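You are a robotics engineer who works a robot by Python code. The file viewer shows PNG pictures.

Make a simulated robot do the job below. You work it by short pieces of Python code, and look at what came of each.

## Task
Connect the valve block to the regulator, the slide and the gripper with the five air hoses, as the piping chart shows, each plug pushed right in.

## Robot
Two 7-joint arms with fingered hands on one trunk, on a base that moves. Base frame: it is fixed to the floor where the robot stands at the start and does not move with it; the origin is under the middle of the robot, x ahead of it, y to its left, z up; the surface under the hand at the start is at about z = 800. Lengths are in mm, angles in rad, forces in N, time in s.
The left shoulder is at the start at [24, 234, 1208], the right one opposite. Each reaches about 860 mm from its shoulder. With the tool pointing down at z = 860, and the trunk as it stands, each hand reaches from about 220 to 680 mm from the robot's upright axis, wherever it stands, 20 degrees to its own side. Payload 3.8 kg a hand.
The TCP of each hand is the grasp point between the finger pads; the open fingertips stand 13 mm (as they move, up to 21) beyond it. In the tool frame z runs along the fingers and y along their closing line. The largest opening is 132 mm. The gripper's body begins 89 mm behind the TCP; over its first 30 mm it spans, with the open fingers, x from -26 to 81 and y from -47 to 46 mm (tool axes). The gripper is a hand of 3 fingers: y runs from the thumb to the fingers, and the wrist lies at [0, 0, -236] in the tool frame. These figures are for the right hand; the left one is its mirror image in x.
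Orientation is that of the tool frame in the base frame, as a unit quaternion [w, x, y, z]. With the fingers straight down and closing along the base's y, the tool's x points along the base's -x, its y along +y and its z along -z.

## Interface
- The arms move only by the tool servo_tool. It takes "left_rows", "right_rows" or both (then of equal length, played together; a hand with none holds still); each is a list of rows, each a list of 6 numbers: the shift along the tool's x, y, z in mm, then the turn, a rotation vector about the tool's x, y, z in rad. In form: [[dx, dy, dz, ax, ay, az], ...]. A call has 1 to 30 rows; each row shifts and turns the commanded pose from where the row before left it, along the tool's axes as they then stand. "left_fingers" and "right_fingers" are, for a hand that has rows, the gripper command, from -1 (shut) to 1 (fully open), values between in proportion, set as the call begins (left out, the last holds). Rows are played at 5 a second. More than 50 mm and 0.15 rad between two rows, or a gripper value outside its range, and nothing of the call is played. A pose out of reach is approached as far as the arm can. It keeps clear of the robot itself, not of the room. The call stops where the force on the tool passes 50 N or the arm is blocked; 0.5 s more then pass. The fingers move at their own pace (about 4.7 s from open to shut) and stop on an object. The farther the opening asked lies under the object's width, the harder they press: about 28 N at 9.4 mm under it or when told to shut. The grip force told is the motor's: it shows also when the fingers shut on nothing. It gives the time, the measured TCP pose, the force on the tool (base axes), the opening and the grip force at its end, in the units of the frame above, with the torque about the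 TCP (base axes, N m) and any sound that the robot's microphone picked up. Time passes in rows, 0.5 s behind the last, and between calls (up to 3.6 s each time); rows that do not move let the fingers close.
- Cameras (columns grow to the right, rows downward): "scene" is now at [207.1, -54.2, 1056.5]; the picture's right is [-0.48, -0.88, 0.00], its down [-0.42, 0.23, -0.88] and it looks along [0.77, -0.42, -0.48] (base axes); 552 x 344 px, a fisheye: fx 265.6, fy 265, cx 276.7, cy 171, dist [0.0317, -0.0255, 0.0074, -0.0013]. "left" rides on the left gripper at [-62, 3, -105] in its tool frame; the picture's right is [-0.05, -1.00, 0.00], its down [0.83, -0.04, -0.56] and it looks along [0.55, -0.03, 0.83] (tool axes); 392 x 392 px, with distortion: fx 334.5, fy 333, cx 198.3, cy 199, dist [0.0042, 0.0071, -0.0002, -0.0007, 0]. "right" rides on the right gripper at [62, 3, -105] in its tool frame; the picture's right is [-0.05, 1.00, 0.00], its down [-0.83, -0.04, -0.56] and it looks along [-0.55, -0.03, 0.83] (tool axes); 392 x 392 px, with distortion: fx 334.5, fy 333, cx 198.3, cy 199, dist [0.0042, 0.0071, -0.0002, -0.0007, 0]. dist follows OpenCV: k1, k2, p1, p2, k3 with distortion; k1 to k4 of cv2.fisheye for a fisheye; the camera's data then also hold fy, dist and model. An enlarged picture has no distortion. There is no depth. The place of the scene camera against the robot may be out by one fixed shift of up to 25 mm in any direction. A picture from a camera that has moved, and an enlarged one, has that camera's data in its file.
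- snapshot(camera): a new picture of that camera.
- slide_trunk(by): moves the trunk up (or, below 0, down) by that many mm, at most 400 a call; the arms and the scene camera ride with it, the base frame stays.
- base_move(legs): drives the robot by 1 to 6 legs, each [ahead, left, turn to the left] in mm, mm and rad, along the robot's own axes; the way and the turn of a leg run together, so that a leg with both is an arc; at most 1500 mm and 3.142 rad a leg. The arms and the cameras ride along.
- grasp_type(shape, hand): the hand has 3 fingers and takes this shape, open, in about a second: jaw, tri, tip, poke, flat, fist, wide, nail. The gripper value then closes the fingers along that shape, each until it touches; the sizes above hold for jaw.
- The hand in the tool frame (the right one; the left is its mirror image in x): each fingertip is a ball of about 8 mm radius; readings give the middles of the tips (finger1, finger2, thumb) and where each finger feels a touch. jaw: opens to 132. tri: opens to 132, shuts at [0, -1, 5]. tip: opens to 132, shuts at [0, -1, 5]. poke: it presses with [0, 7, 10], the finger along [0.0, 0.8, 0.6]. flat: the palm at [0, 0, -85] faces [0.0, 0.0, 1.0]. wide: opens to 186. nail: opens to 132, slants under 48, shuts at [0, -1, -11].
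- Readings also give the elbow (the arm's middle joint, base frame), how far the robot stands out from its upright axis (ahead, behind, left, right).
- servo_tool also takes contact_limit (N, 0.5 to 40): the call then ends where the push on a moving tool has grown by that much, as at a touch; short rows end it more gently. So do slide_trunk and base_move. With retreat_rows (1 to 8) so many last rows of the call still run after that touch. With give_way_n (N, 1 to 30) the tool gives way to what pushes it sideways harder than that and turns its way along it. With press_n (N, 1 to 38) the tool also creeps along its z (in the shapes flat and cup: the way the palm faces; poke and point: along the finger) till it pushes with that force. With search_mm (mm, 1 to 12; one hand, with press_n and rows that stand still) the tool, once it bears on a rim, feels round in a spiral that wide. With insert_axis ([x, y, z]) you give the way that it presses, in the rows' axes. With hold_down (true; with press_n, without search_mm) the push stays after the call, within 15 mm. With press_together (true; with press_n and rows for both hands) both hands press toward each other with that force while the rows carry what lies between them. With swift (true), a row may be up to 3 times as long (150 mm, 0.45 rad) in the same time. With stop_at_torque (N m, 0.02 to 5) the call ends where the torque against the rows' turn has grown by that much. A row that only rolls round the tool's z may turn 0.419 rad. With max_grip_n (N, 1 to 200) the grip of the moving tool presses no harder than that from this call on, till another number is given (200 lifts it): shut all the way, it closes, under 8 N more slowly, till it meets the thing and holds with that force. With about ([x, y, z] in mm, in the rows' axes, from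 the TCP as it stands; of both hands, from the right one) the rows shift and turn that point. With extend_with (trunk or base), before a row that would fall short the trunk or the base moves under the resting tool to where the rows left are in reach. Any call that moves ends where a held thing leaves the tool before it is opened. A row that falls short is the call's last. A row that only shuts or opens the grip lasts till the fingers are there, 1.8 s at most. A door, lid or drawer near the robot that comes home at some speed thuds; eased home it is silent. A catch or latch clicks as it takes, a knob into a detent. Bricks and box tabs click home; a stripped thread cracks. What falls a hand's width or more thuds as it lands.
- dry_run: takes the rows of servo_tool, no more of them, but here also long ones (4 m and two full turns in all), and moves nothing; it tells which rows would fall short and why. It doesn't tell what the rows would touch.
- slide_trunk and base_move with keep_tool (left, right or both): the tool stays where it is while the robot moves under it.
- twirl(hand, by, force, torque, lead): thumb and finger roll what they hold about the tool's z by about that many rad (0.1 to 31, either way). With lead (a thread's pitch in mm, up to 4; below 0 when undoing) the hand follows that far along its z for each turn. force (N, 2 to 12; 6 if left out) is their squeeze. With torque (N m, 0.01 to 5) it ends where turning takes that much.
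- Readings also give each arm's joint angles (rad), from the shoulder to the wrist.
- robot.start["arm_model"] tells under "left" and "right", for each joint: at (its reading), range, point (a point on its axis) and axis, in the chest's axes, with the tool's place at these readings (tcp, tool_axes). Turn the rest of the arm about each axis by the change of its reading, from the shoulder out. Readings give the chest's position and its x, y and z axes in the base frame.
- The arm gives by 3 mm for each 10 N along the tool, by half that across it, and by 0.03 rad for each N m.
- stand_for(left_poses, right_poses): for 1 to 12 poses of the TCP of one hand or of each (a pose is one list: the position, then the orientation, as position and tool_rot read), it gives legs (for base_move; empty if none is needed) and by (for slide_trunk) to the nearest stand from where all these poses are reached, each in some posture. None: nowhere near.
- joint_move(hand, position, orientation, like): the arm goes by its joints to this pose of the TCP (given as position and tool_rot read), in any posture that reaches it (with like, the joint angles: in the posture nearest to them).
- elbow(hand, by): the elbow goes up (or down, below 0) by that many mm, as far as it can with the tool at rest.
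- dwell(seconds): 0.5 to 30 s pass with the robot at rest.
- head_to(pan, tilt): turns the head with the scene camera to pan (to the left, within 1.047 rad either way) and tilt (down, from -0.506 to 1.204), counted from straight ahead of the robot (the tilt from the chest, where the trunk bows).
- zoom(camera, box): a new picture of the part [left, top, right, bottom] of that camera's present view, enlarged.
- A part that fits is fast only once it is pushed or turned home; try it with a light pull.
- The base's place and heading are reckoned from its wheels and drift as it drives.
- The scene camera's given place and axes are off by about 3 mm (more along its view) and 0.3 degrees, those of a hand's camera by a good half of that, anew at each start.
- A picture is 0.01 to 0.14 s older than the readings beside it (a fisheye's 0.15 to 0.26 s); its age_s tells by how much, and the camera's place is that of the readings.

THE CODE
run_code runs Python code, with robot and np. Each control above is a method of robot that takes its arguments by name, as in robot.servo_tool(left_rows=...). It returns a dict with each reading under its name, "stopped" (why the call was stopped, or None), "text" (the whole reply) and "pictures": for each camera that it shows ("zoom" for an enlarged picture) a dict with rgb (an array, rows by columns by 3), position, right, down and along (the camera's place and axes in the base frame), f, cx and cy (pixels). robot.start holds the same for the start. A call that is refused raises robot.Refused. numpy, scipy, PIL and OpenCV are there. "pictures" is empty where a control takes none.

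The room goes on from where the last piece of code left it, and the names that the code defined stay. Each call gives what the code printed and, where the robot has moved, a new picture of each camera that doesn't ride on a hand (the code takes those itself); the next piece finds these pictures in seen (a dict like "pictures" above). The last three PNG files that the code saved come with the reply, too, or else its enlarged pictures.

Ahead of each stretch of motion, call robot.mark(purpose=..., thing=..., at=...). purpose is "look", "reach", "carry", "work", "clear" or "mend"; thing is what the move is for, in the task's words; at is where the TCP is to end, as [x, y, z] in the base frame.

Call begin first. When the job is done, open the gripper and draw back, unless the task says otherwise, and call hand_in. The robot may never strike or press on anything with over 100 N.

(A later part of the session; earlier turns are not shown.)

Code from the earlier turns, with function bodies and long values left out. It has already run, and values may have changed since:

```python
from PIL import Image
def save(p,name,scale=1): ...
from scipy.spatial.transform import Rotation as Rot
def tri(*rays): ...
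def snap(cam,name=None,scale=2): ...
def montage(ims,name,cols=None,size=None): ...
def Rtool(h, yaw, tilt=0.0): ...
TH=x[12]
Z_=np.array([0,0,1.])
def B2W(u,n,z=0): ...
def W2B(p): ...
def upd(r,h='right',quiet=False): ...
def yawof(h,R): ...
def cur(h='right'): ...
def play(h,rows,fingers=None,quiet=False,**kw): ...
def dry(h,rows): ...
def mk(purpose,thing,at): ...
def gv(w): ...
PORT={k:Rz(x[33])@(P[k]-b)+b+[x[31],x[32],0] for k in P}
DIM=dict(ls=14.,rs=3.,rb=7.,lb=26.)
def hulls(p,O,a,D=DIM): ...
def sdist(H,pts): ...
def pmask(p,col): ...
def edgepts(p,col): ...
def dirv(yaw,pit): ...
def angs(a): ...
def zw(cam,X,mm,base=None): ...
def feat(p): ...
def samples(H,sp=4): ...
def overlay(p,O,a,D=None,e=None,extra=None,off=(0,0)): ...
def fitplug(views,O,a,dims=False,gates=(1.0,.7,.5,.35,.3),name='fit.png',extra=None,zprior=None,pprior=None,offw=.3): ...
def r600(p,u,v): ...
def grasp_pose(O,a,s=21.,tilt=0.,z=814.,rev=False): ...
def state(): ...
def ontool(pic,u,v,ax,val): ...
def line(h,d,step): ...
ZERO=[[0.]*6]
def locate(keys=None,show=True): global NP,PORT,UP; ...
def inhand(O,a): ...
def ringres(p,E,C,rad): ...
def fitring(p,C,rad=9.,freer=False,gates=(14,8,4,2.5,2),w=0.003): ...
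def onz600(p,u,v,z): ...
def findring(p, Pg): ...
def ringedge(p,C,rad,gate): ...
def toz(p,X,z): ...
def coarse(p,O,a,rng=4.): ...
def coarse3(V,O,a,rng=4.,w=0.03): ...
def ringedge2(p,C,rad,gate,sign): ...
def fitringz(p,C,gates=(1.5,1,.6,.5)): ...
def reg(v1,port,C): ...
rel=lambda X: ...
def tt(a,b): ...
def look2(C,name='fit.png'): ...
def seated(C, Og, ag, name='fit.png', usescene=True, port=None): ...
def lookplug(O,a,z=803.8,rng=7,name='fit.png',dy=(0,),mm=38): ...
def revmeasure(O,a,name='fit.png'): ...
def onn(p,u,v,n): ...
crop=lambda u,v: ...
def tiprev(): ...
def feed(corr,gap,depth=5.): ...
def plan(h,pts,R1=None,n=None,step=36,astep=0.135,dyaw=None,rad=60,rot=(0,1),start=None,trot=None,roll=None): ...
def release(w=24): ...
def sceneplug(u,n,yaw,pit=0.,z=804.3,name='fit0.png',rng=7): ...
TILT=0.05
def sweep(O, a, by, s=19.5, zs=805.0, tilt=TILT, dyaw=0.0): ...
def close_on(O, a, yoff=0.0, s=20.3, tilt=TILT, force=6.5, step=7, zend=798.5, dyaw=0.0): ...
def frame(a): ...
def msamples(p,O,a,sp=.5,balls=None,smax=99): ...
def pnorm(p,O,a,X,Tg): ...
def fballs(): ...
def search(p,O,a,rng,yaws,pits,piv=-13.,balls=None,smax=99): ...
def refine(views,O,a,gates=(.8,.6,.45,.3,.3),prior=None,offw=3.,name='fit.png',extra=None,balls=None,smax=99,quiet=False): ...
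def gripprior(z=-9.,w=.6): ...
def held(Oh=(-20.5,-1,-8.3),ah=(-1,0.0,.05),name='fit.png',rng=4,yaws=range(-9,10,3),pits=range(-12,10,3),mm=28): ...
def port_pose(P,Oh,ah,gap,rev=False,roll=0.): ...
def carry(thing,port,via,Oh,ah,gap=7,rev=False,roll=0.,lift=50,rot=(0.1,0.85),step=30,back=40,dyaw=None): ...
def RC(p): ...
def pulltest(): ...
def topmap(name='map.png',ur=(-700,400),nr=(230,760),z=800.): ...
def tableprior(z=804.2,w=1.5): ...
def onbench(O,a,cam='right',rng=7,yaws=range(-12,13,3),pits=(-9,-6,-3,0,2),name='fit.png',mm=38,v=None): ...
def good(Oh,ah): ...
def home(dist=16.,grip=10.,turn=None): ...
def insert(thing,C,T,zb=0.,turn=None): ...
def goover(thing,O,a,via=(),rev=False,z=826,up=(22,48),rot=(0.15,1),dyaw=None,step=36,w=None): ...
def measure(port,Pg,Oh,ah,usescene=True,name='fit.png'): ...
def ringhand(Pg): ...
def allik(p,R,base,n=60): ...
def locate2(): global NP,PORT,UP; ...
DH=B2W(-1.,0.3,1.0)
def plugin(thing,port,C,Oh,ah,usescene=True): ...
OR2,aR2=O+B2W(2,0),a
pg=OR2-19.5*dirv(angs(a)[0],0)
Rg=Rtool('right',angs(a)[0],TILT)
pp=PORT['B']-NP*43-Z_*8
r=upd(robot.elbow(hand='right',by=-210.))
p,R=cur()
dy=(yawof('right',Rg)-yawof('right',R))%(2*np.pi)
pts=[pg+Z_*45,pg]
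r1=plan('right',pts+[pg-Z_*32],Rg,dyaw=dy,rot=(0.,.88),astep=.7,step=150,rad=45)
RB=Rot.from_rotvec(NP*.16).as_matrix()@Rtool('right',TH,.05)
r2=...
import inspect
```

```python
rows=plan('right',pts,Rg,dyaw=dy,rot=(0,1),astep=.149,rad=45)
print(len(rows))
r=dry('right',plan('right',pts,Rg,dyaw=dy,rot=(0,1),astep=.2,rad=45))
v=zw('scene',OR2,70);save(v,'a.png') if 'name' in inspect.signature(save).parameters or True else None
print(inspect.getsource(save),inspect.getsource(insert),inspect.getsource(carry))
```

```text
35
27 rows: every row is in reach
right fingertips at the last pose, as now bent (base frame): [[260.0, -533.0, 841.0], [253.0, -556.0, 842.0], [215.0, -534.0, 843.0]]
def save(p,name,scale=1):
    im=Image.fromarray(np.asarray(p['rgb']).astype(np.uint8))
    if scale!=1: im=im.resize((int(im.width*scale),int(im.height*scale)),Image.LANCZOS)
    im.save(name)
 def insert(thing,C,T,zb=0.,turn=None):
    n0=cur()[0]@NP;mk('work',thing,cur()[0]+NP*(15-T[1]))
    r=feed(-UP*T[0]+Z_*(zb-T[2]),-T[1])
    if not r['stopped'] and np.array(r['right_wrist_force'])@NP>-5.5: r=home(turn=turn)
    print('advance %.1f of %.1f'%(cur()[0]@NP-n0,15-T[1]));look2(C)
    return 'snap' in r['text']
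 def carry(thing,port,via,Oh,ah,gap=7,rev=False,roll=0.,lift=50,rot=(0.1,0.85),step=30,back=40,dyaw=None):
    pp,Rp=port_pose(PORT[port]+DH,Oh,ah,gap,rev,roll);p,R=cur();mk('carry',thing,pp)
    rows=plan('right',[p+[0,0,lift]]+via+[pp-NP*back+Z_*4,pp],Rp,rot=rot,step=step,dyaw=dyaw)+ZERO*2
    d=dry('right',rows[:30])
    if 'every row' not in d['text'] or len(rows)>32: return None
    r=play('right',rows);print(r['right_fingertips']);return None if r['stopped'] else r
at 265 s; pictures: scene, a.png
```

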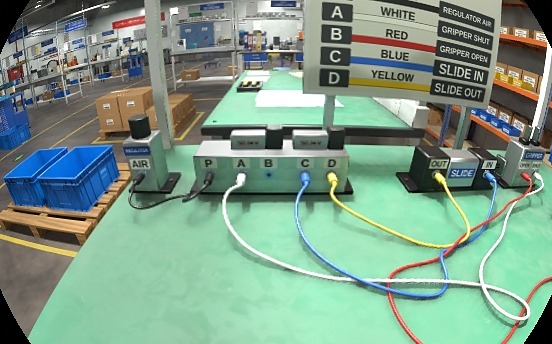

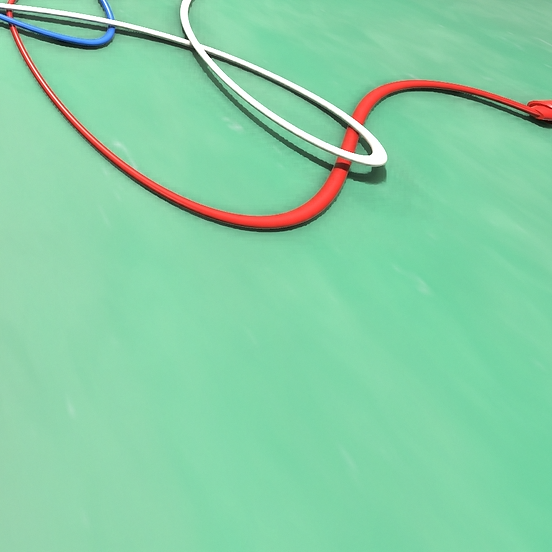

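```python
mk('reach','red hose',pg-Z_*31)
r=play('right',rows+ZERO)
if not r['stopped']:
    O,a=onbench(OR2,aR2);print(W2B(O),np.degrees(angs(a)));save(snap('right'),'a.png',2)
```

```text
t 271.2 stop None | tcp [-432.1  407.7  860.4] yaw -117.9 F [-0.5  0.4  0.4] w 24.7 g 0.1 q [1.058, 2.409, -2.011, 2.32, -1.689, 0.621, -2.075]
   > right joints allow a turn about the tool's z of: [5.061, -0.873]
   > stops so far: 1
t 272.5 stop None | tcp [-429.2  403.5  830.6] yaw -85.6 F [ 0.1  0.7 -0.7] w 24.7 g 0.0 q [1.03, 2.307, -2.091, 2.307, -1.894, 0.51, -2.44]
   > right joints allow a turn about the tool's z of: [5.585, -1.745]
   > stops so far: 1
plug [-450.37  406.46  805.07] yaw -88.5 pitch 2.1 res 0.059 [330] off []
score 0.99 inhand (array([-19.965,   1.386,  26.593]), array([-0.999, -0.05 ,  0.015]))
[-450.372  406.46   805.07 ] [-108.075    2.074]
at 273 s; pictures: scene, fit.png, a.png
```

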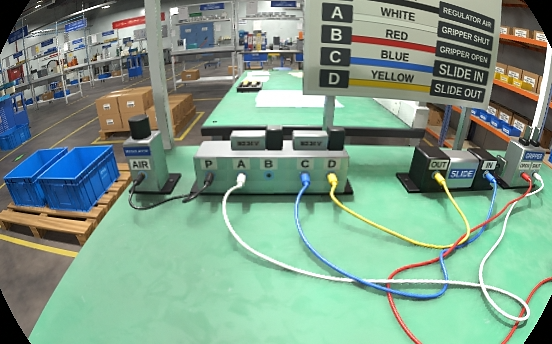

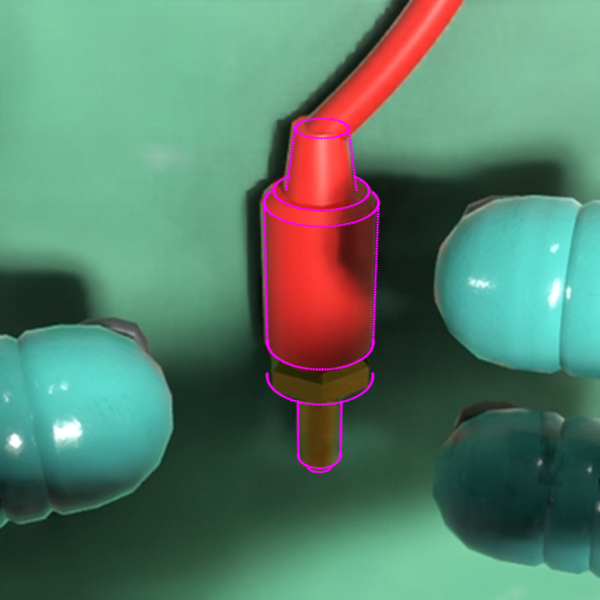

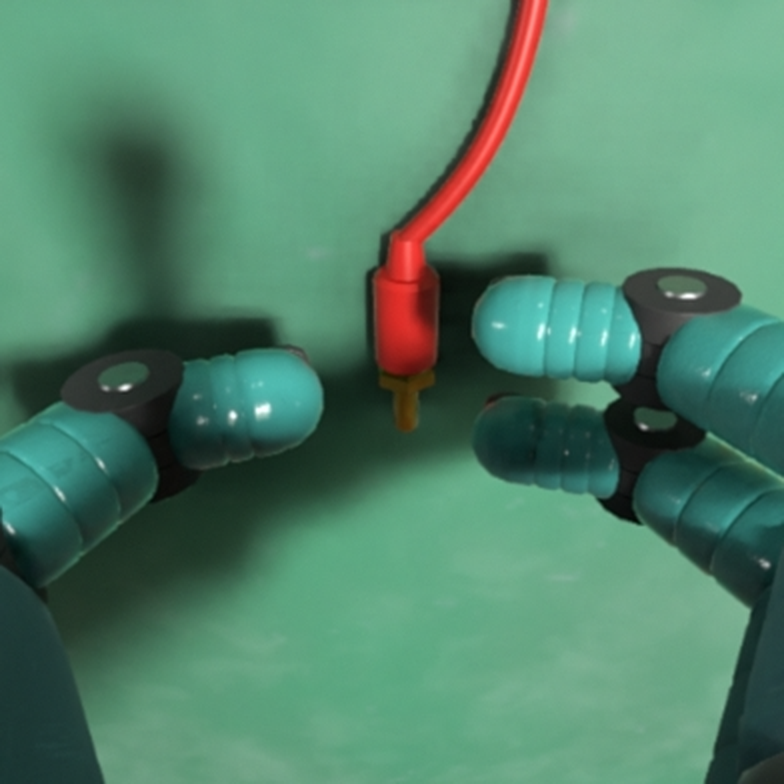

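```python
r=close_on(O,a,s=20.8)
Oh,ah=held();print(good(Oh,ah))
pp,Rp=port_pose(PORT['B']+DH,Oh,ah,8,roll=np.radians(9))
p,R=cur();dyc=(yawof('right',Rp)-yawof('right',R))%(2*np.pi)-2*np.pi;print(np.degrees(dyc),W2B(pp))
def tryv(VIA,rot=(.05,.82),lift=35,dyaw=None):
    P=[p+Z_*lift]+VIA+[pp-NP*45+Z_*12,pp]
    for st,ast in [(40,.22),(50,.26),(60,.3),(70,.36)]:
        rr=plan('right',P,Rp,dyaw=dyc if dyaw is None else dyaw,rot=rot,step=st,astep=ast)
        if len(rr)<=30: break
    d=robot.dry_run(right_rows=rr);print(len(rr),d['text'][:400]);return P
V1=[B2W(-470,350,890),B2W(-420,490,930),B2W(-220,570,940),B2W(-20,560,910)]
tryv(V1)
print('front');tryv([B2W(-420,330,870),B2W(-280,340,880),B2W(-100,440,890),B2W(20,530,890)])
print('short');tryv([B2W(-380,330,870),B2W(-250,340,880),B2W(-100,440,890),B2W(20,530,890)],dyaw=dyc+2*np.pi)
```

```text
t 274.4 stop None | tcp [-430.5  407.4  798.4] yaw -88.2 F [ 0.1  0.2 -0.3] w 24.7 g 0.0 q [1.056, 2.187, -2.187, 2.244, -2.039, 0.443, -2.236]
   > right joints allow a turn about the tool's z of: [5.411, -0.873]
   > stops so far: 1
t 277.9 stop None | tcp [-429.1  405.7  798.6] yaw -88.2 F [-0.1  0.6  2.8] w 6.9 g 6.3 q [1.056, 2.183, -2.189, 2.241, -2.042, 0.44, -2.231]
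   > left_mean force: [0.04, -0.03, -0.01]
   > right_mean force: [0.12, 0.26, 2.92]
   > right_touch: [[6.9, 5.0, -9.3], [-11.6, 6.1, -10.2], [0.1, -8.7, -10.4]]
   > right joints allow a turn about the tool's z of: [5.411, -0.873]
   > stops so far: 1
[[11.7, 7.9, -10.9], [-11.5, 11.9, -10.2], [-0.4, -15.1, -11.5]]
plug [-448.09  405.36  808.18] yaw -84.6 pitch 1.1 res 0.039 [233] off []
score 0.97 inhand [-19.444  -0.876  -8.599] [-0.998  0.062  0.032]
True
-275.6110409244174 [ 61.022 642.048 837.28 ]
27 every row is in reach
right fingertips at the last pose, as now bent (base frame): [[618.0, -150.0, 849.0], [642.0, -156.0, 850.0], [620.0, -176.0, 846.0]]
front
27 right hand would fall short: row 5, 6, 7, 8, 9, 10, 11, 12, 13, 14, 15, 16, 17, 18, 19, 21 (row 5: joint 2, 4 at its end (1 is at the shoulder); short by 7.0 mm and 0.052 rad; another posture of the arm reaches the last pose; with extend_with the robot looks for a place from which the rows are in reach)
right fingertips at the last pose, as now bent (base frame): [[618.0, -150.0, 849.0], [642.0, -
short
20 right hand would fall short: row 4, 5, 6, 7, 14, 15, 16, 17, 18, 19 (row 4: joint 4 at its end (1 is at the shoulder); short by 25.0 mm and 0.07 rad; another posture of the arm reaches the last pose; with extend_with the robot looks for a place from which the rows are in reach)
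right fingertips at the last pose, as now bent (base frame): [[618.0, -150.0, 849.0], [641.0, -156.0, 850.0], [620.0, -17
at 278 s; pictures: scene, fit.png
```

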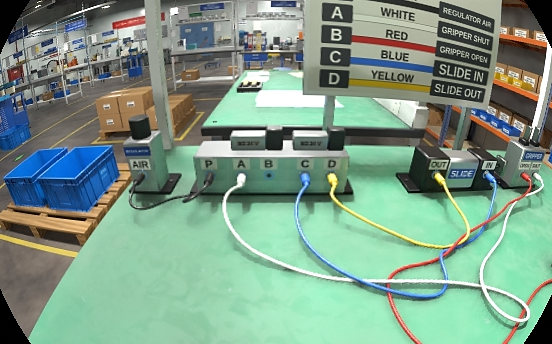

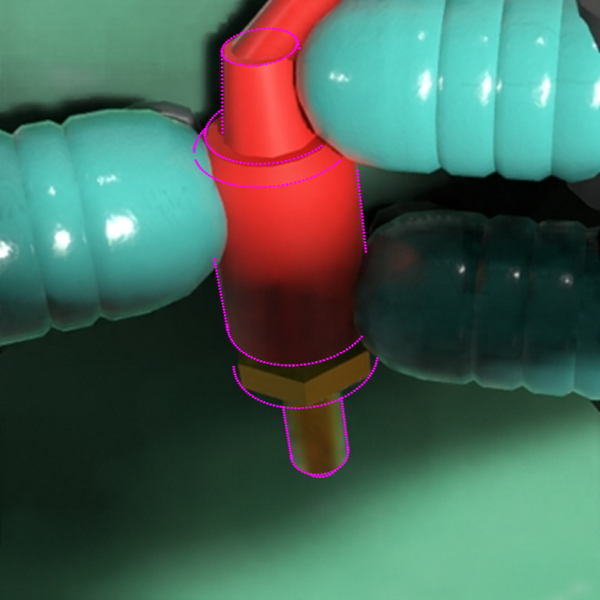

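```python
for nm,V,rot in [('a',[B2W(-420,490,900),B2W(-220,570,920),B2W(-20,560,900)],(.05,.82)),
              ('b',[B2W(-400,490,900),B2W(-220,540,910),B2W(-20,550,900)],(.05,.82)),
              ('c',[B2W(-380,470,880),B2W(-220,510,890),B2W(-20,540,890)],(.05,.82)),
              ('d',[B2W(-420,490,910),B2W(-220,570,930),B2W(-20,560,910)],(.02,.7)),
              ('e',[B2W(-380,470,880),B2W(-220,510,890),B2W(-20,540,890)],(.02,.7)),
              ]:
    print(nm);tryv(V,rot,lift=45)
```

```text
a
27 every row is in reach
right fingertips at the last pose, as now bent (base frame): [[618.0, -150.0, 849.0], [641.0, -156.0, 850.0], [620.0, -176.0, 846.0]]
b
27 every row is in reach
right fingertips at the last pose, as now bent (base frame): [[618.0, -150.0, 848.0], [642.0, -156.0, 850.0], [620.0, -176.0, 846.0]]
c
27 every row is in reach
right fingertips at the last pose, as now bent (base frame): [[618.0, -150.0, 849.0], [641.0, -156.0, 850.0], [620.0, -176.0, 846.0]]
d
30 every row is in reach
right fingertips at the last pose, as now bent (base frame): [[618.0, -150.0, 849.0], [642.0, -156.0, 850.0], [620.0, -176.0, 847.0]]
e
30 every row is in reach
right fingertips at the last pose, as now bent (base frame): [[618.0, -150.0, 849.0], [642.0, -156.0, 850.0], [620.0, -176.0, 846.0]]
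at 278 s; pictures: scene
```

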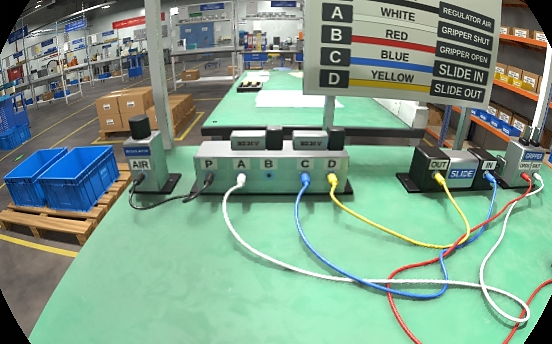

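```python
V=[B2W(-400,490,900),B2W(-220,540,912),B2W(-20,550,900)]
P=[p+Z_*45]+V+[pp-NP*45+Z_*12,pp]
rows=plan('right',P,Rp,dyaw=dyc,rot=(.05,.82),step=30,astep=.145)+ZERO*2
print(len(rows))
mk('carry','red hose',pp)
r=play('right',rows[:30])
im1=snap('scene');im2=snap('right');save(im1,'a.png',2)
if not r['stopped'] and 4<r['right_gripper_width']<12 and np.linalg.norm(r['right_wrist_force'])<3:
    r=play('right',rows[30:])
    if not r['stopped']:
        C,O,a,T=measure('B',PORT['B']+DH,Oh,ah);print(T,W2B(C))
save(snap('right'),'b.png',2)
```

```text
48
t 285.0 stop None | tcp [-104.4  548.5  903.1] yaw 53.5 F [ 0.6 -0.2 -0.5] w 6.6 g 3.9 q [1.339, 1.585, -1.47, 2.157, -1.473, 1.124, 1.948]
   > right_touch: [[6.2, 4.6, -9.6], [-11.7, 5.7, -8.8], [0.5, -8.3, -10.4]]
   > right joints allow a turn about the tool's z of: [1.047, -4.887]
   > stops so far: 1
t 290.4 stop None | tcp [ 58.6 644.4 837.4] yaw -4.0 F [ 0.3 -0.  -0.9] w 6.1 g 4.6 q [0.812, 0.698, -0.525, 1.595, -2.162, 1.672, 2.81]
   > left_mean force: [-0.35, 0.42, -0.34]
   > right_mean force: [-0.17, -0.21, -0.29]
   > right_touch: [[6.3, 5.1, -9.2], [-11.3, 5.1, -9.3], [0.4, -7.6, -9.8]]
   > right joints allow a turn about the tool's z of: [0.524, -5.934]
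   > stops so far: 1
ring hand [ 57.1  685.9  845.22] [  9.45 106.     4.39 120.     0.02]
plug [ 55.35 664.26 844.88] yaw -1.7 pitch -1.1 res 0.048 [227, 110] off [0.01 0.01]
score 0.98 hand only: tip-port [-2.18 -6.75 -0.62] inhand (array([-20.19 ,  -0.746,  -7.175]), array([-0.998,  0.033,  0.05 ]))
ring scene [ 58.63 683.76 845.05] [ 9.44 99.    4.36 65.    0.04]
plug [ 55.32 664.21 844.97] yaw -1.7 pitch -1.0 res 0.054 [228, 195, 110] off [ 0.09 -0.04  0.03 -0.01]
score 1.00 [0.12 0.12] stereo: tip-port [-2.21 -6.8  -0.51] inhand (array([-20.145,  -0.767,  -7.27 ]), array([-0.998,  0.033,  0.049]))
[-2.21 -6.8  -0.51] [ 57.099 685.901 845.223]
at 290 s; pictures: scene, a.png, fit.png, b.png
```

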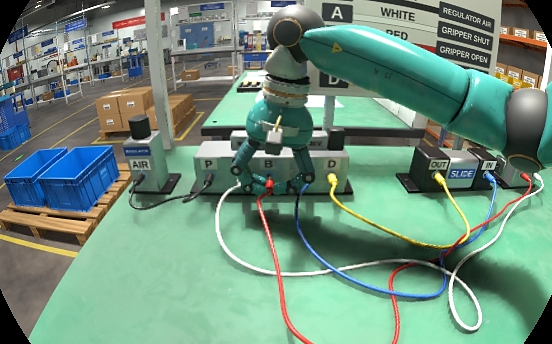

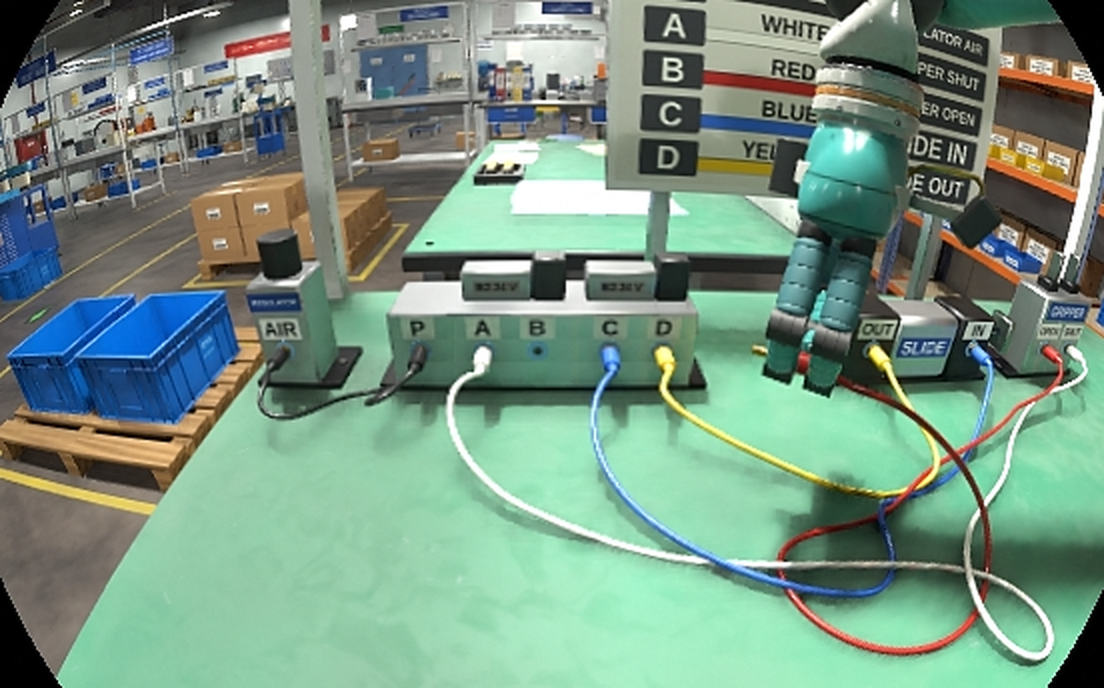

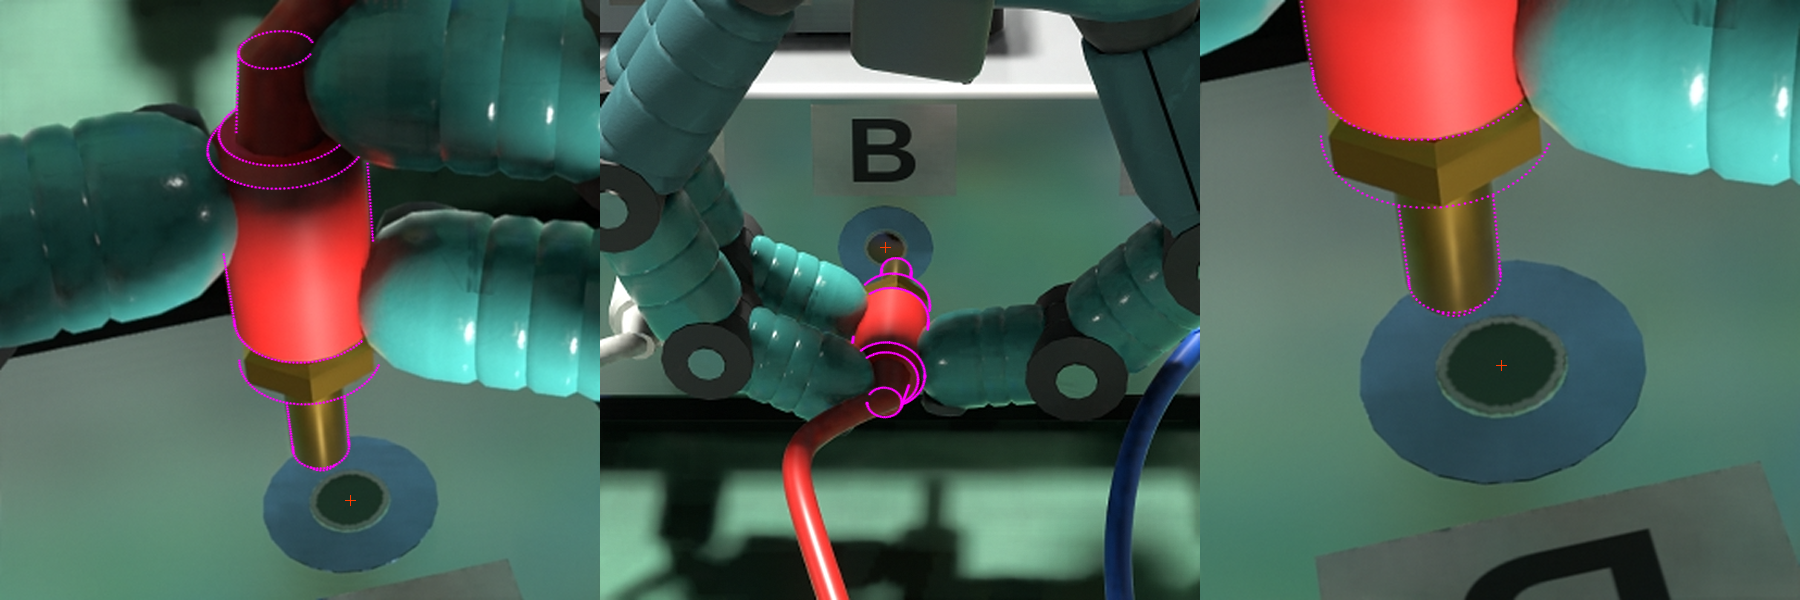

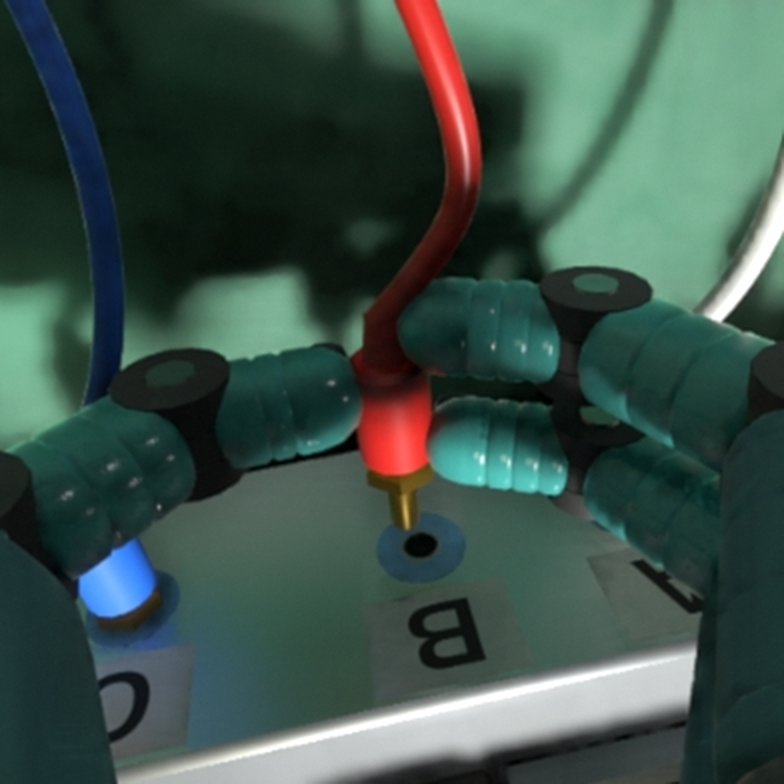

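```python
Oh,ah=inhand(O,a)
V=[zw('scene',PORT['A']-NP*22-UP*8,30),zw('right',PORT['A']-NP*22-UP*8,40)];montage(V,'a.png',size=800)
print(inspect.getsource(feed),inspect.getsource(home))
```

```text
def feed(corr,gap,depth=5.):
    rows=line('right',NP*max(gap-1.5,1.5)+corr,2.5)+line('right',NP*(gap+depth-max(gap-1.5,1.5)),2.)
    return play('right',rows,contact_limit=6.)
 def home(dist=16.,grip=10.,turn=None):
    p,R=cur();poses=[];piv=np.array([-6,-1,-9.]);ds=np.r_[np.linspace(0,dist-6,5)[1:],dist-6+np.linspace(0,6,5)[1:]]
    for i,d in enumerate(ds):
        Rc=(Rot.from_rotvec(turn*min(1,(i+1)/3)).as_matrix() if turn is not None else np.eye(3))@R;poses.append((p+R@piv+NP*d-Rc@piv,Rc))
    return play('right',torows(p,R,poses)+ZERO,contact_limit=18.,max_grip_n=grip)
at 290 s; pictures: a.png
```

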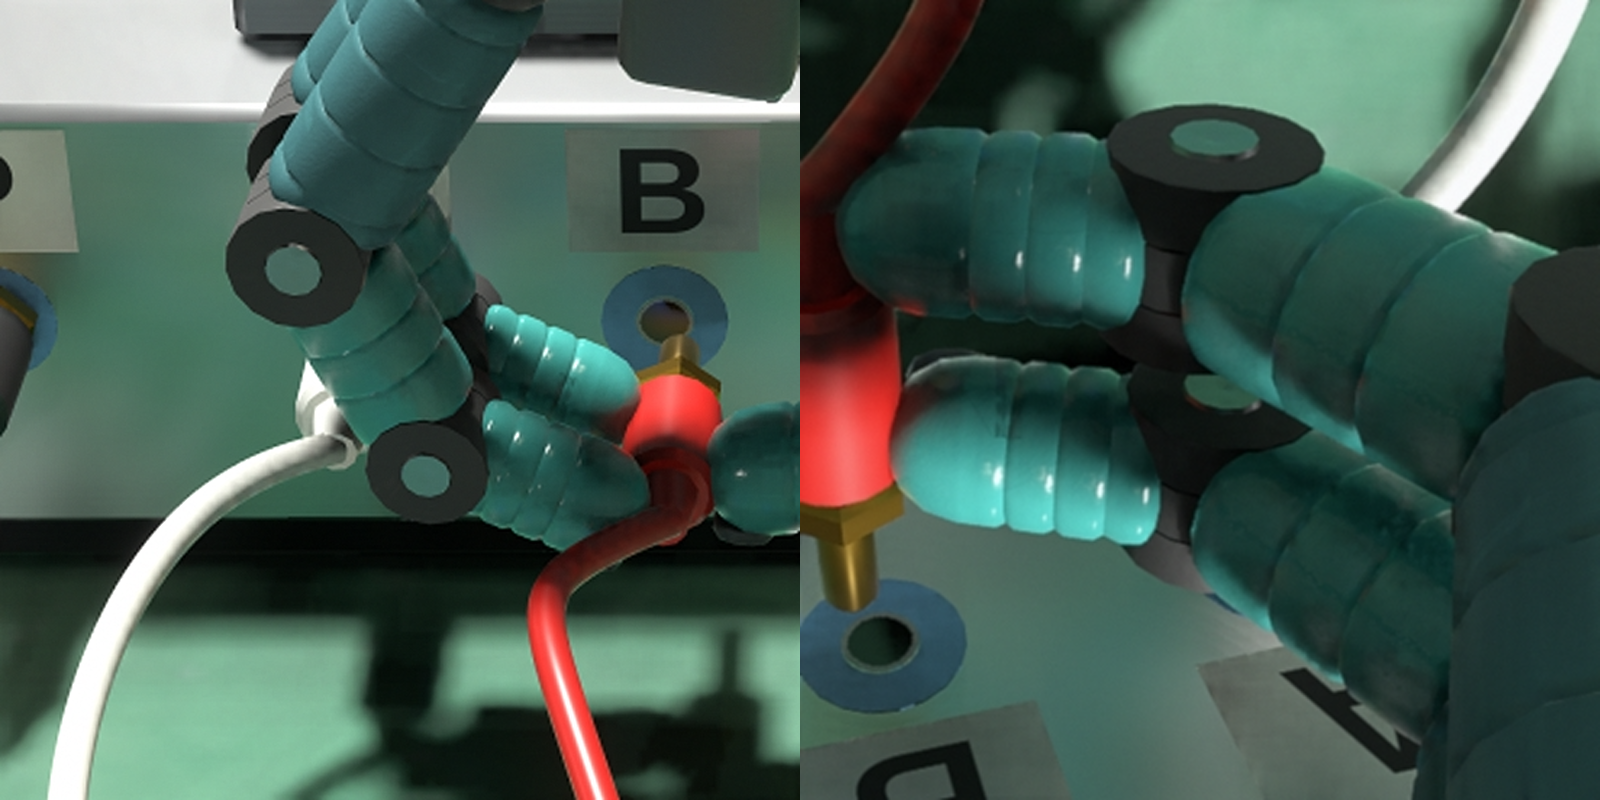

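```python
def rayz(v,x,y):
    H,W=v['rgb'].shape[:2];k=W/800.
    d=v['along']+v['right']*((x+.5)*k-.5-v['cx'])/v['f']+v['down']*((y+.5)*H/800.-.5-v['cy'])/v['f'];return (np.array(v['position']),d/np.linalg.norm(d))
print([v['rgb'].shape for v in V])
K,e=tri(rayz(V[0],427,475),rayz(V[1],1215-800,138));print(W2B(K),e)
dist=np.linalg.norm(K-V[0]['position']);rad=60*V[0]['rgb'].shape[1]/800/V[0]['f']*dist;print('knuckle r',rad,DIM)
p,R=cur();Kh=R.T@(K-p);print(Kh)
A=C+(PORT['A']-PORT['B']);print(W2B(A),W2B(C))
for x in (Kh[0],0,-Kh[0]):
    Kx=p+R@np.array([x,Kh[1]+(0 if x>0 else 4),Kh[2]])+UP*2.2+Z_*.7
    d=W2B(Kx)-W2B(A);print(x,d,np.hypot(d[0],d[2]))
print(r['right_fingertips'])
```

```text
[(552, 552, 3), (392, 392, 3)]
[ 88.248 626.898 854.377] [0.26493346882388413, 0.26493346882384883]
knuckle r 7.9153677004381 {'ls': 14.9, 'rs': 2.93, 'rb': 6.87, 'lb': 26.2}
[ 19.119  30.761 -12.714]
[102.078 685.891 845.223] [ 57.099 685.901 845.223]
19.1185310683726 [-11.629 -58.994   9.854] 15.24270728350822
0 [ -9.021 -39.669  10.986] 14.215265769897314
-19.1185310683726 [-10.353 -20.604  11.478] 15.45723098023645
[[11.8, 8.7, -10.0], [-11.9, 11.4, -10.2], [0.1, -14.7, -12.4]]
at 290 s; pictures: none, as the robot has not moved
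```

```python
X=p+R@np.array([5,-45,-20.])
V=[zw('scene',X,30),zw('right',X,36)];montage(V,'a.png',size=800);print([v['rgb'].shape for v in V])
```

```text
[(552, 552, 3), (392, 392, 3)]
at 290 s; pictures: a.png
```

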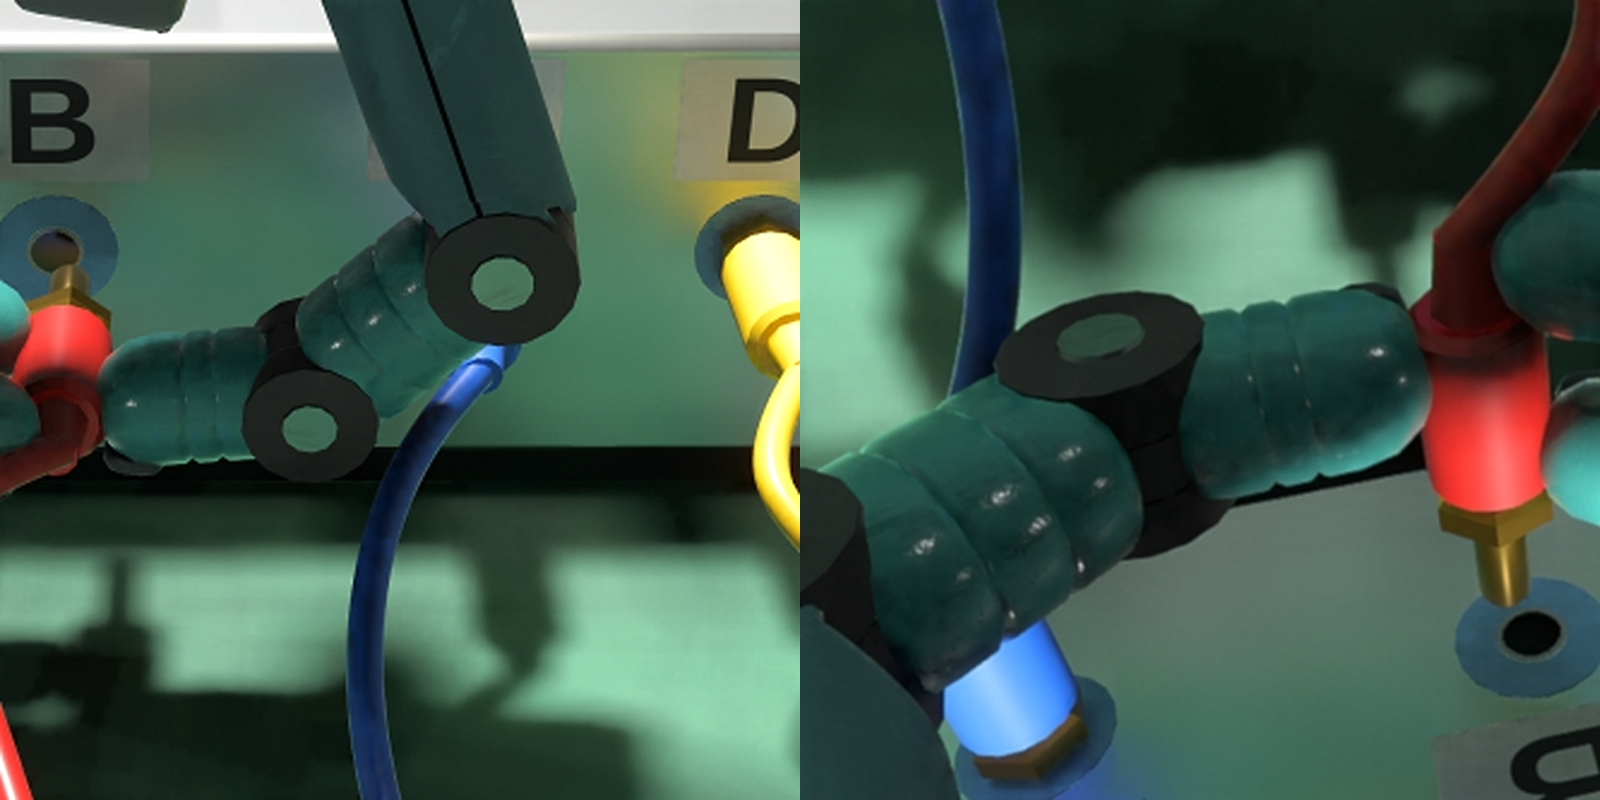

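```python
K1,e=tri(rayz(V[0],309,428),rayz(V[1],1100-800,337));K1h=R.T@(K1-p);print(K1h,e)
o,d=rayz(V[0],502,283);t=((p+R[:,0]*(K1h[0]+1.5))-o)@R[:,0]/(d@R[:,0]);K2h=R.T@(o+d*t-p);print(K2h)
sc=np.linalg.norm(K1-V[0]['position'])/V[0]['f']*552/800;print('r',65*sc,76*sc)
Cc=C+(PORT['C']-PORT['B'])
for dr in (-3,-1.5,0,1.5,3):
    Rr=Rot.from_rotvec(NP*np.radians(dr)+np.cross(a,NP)).as_matrix()@R;pr_=C-Rr@Oh
    f2=lambda h:(W2B(pr_+Rr@np.array(h)))[[0,2]]
    a_,b_=f2([0,K1h[1],K1h[2]]),f2([0,K2h[1],K2h[2]]);c_=W2B(Cc)[[0,2]]
    tt=np.clip((c_-a_)@(b_-a_)/((b_-a_)@(b_-a_)),0,1)
    print(dr,'thumb',np.linalg.norm(a_+tt*(b_-a_)-c_).round(1),'finger',np.linalg.norm(f2([-12,Kh[1]+2.7,Kh[2]])-W2B(A)[[0,2]]).round(1))
```

```text
[  9.466 -34.402 -16.395] [0.8912484309851078, 0.8912484309850728]
[ 10.966 -53.515 -44.106]
r 8.723312238806145 10.199565079219493
-3 thumb 22.9 finger 14.3
-1.5 thumb 21.9 finger 15.0
0 thumb 20.8 finger 15.8
1.5 thumb 19.7 finger 16.6
3 thumb 18.6 finger 17.4
at 290 s; pictures: none, as the robot has not moved
```

```python
p,R=cur()
want=np.array([-1,min(max(ah[1],-.14),0.),max(ah[2],.06)]);want/=np.linalg.norm(want);turn=R@np.cross(want,ah);al=np.cross(a,NP)
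Rc=Rot.from_rotvec(al+turn*.4+NP*np.radians(1.7)).as_matrix()@R;g=3.5;turn=turn*.6
pq=C-NP*g+Z_*.2-Rc@(Oh+ah*DIM['ls']);mk('work','red hose',pq+NP*(g+15))
r=play('right',plan('right',[pq],Rc,step=3,astep=.04)+ZERO)
C,O,a,T=measure('B',C,Oh,ah,name='fit0.png');ok=False
if np.hypot(T[0],T[2])<2.3 and np.linalg.norm(r['right_wrist_force'])<3:
    if insert('red hose',C,T,0.3,turn): ok=pulltest()
print(ok)
```

```text
t 291.1 stop None | tcp [ 61.2 648.5 838.7] yaw -1.7 F [0.4 0.4 0. ] w 6.1 g 4.6 q [0.796, 0.709, -0.518, 1.606, -2.161, 1.632, 2.759]
   > right_touch: [[5.1, 4.8, -8.5], [-11.4, 6.8, -9.5], [0.0, -7.4, -10.1]]
   > right joints allow a turn about the tool's z of: [0.698, -5.934]
   > stops so far: 1
ring hand [ 58.43 687.27 845.99] [  9.61 106.     4.47  96.     0.02]
plug [ 58.25 668.33 846.32] yaw 0.4 pitch 0.6 res 0.046 [237, 116] off [-0.01  0.  ]
score 1.04 hand only: tip-port [-0.08 -4.05  0.49] inhand (array([-20.258,  -1.044,  -6.984]), array([-0.999,  0.029,  0.044]))
ring scene [ 58.49 683.74 845.05] [ 9.43 97.    4.39 72.    0.04]
plug [ 58.33 669.34 845.29] yaw 0.4 pitch 1.2 res 0.049 [245, 190, 120] off [0.1  0.05 0.01 0.02]
score 0.94 [0.34 0.34] stereo: tip-port [ 0.01 -3.04 -0.4 ] inhand (array([-21.216,  -1.147,  -5.901]), array([-0.999,  0.031,  0.035]))
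t 292.4 stop None | tcp [ 60.2 654.6 837.5] yaw -1.8 F [-0.4 -2.3  0.7] w 6.1 g 4.9 q [0.808, 0.709, -0.517, 1.576, -2.155, 1.627, 2.74]
   > right_touch: [[6.0, 5.1, -8.9], [-12.0, 5.5, -8.8], [0.2, -7.7, -11.1]]
   > right joints allow a turn about the tool's z of: [0.698, -5.934]
   > stops so far: 1
t 294.3 stop None | tcp [ 60.  667.5 836.8] yaw -0.4 F [ -0.  -10.    0.6] w 5.6 g 9.7 q [0.833, 0.705, -0.524, 1.518, -2.149, 1.609, 2.684]
   > right_touch: [[6.4, 5.2, -10.7], [-11.1, 4.6, -9.8], [-0.7, -7.8, -11.4]]
   > right joints allow a turn about the tool's z of: [0.698, -5.76]
   > heard: snap
   > stops so far: 1
advance 19.0 of 18.0
t 295.4 stop None | tcp [ 60.5 666.5 837.9] yaw -0.7 F [ 1.   3.5 -0.4] w 5.6 g 9.6 q [0.826, 0.709, -0.522, 1.536, -2.154, 1.611, 2.697]
   > left_mean force: [0.26, 0.31, -0.22]
   > right_mean force: [3.62, 0.31, -1.04]
   > right_touch: [[5.7, 5.1, -9.7], [-10.7, 4.9, -10.0], [-0.3, -8.1, -11.4]]
   > right joints allow a turn about the tool's z of: [0.698, -5.76]
   > stops so far: 1
pull 3.3 N, gave 1.1 mm
True
at 295 s; pictures: scene, fit0.png, fit.png
```

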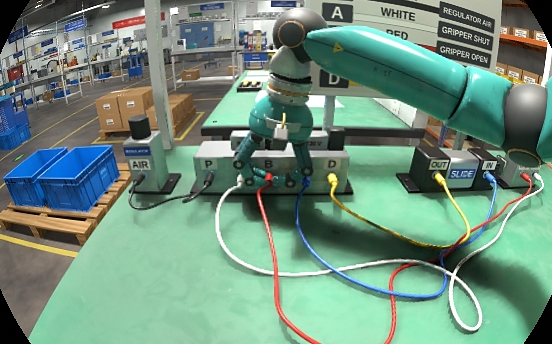

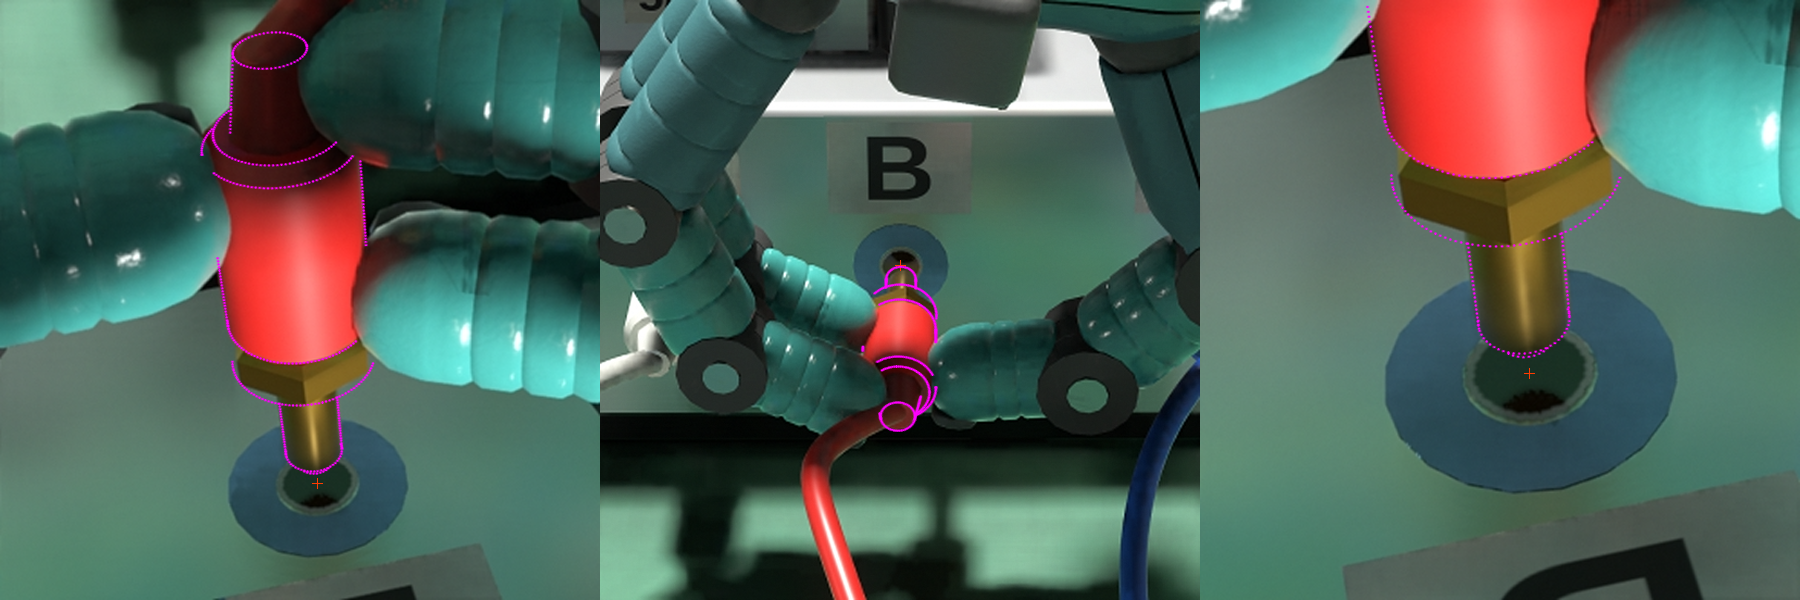

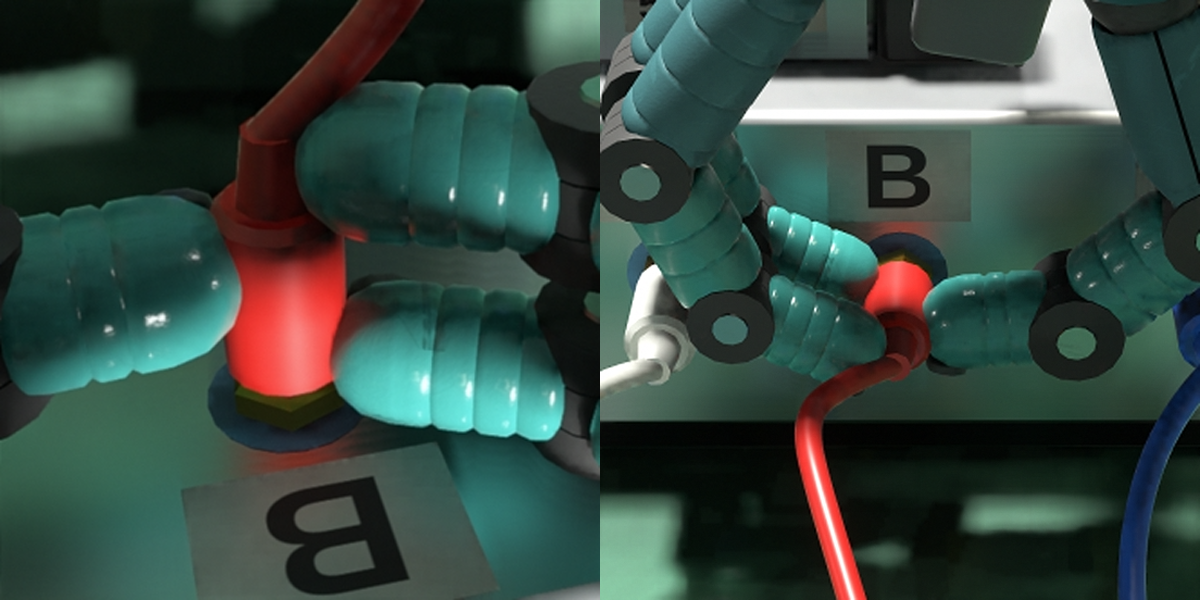

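```python
pe=B2W(20,560,990);Re=Rtool('right',TH,TILT);p,R=cur()
d=dry('right',plan('right',[p-NP*15+Z_*25,pe],Re,rot=(.3,1)))
if 'every row' in d['text']:
    mk('clear','red hose',pe)
    r=play('right',line('right',NP*2.+Z_*.8,3)+line('right',Z_*1.2,3),fingers=gv(18),max_grip_n=20.)
    if r['right_gripper_width']>15 and not r['stopped']:
        p,R=cur();r=play('right',plan('right',[p-NP*25+Z_*40],R,step=13))
        if not r['stopped']: r=play('right',plan('right',[pe],Re,step=30),fingers=gv(70))
```

```text
8 rows: every row is in reach
right fingertips at the last pose, as now bent (base frame): [[522.0, -157.0, 999.0], [546.0, -162.0, 1001.0], [526.0, -181.0, 1002.0]]
t 296.3 stop None | tcp [ 59.2 665.1 841.1] yaw -0.7 F [-0.   0.2  0.2] w 16.2 g 0.1 q [0.827, 0.712, -0.52, 1.539, -2.147, 1.616, 2.697]
   > right joints allow a turn about the tool's z of: [0.698, -5.76]
   > stops so far: 1
t 297.8 stop None | tcp [ 59.6 640.3 880.6] yaw -0.7 F [-0.5  0.7  0.8] w 17.5 g 0.0 q [0.838, 0.742, -0.489, 1.686, -2.107, 1.717, 2.8]
   > right joints allow a turn about the tool's z of: [0.349, -5.934]
   > stops so far: 1
t 301.6 stop None | tcp [ 20.4 560.  989. ] yaw 0.0 F [ 0.2  1.1 -0.2] w 70.1 g 0.1 q [2.389, 1.009, -2.4, 2.009, -1.061, 0.841, 3.014]
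   > right joints allow a turn about the tool's z of: [0.0, -6.109]
   > stops so far: 1
at 302 s; pictures: scene
```

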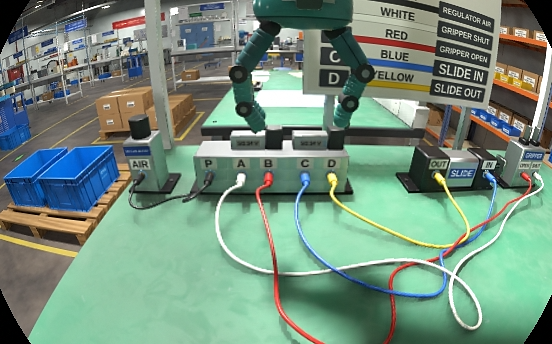

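```python
print(list(PORT))
Vs=[zw('scene',PORT[k]-NP*10+Z_*6,26) for k in PORT]
ims=[Image.fromarray(np.asarray(v['rgb']).astype(np.uint8)) for v in Vs]
W=Image.new('RGB',(5*380,2*380))
for i,im in enumerate(ims):
    im=im.copy();im.thumbnail((380,380));W.paste(im,((i%5)*380,(i//5)*380))
W.save('a.png');save(snap('scene'),'b.png',2);save(snap('right'),'c.png',2)
```

```text
['AIR', 'P', 'A', 'B', 'C', 'D', 'OUT', 'IN', 'OPEN', 'SHUT']
at 302 s; pictures: a.png, b.png, c.png
```

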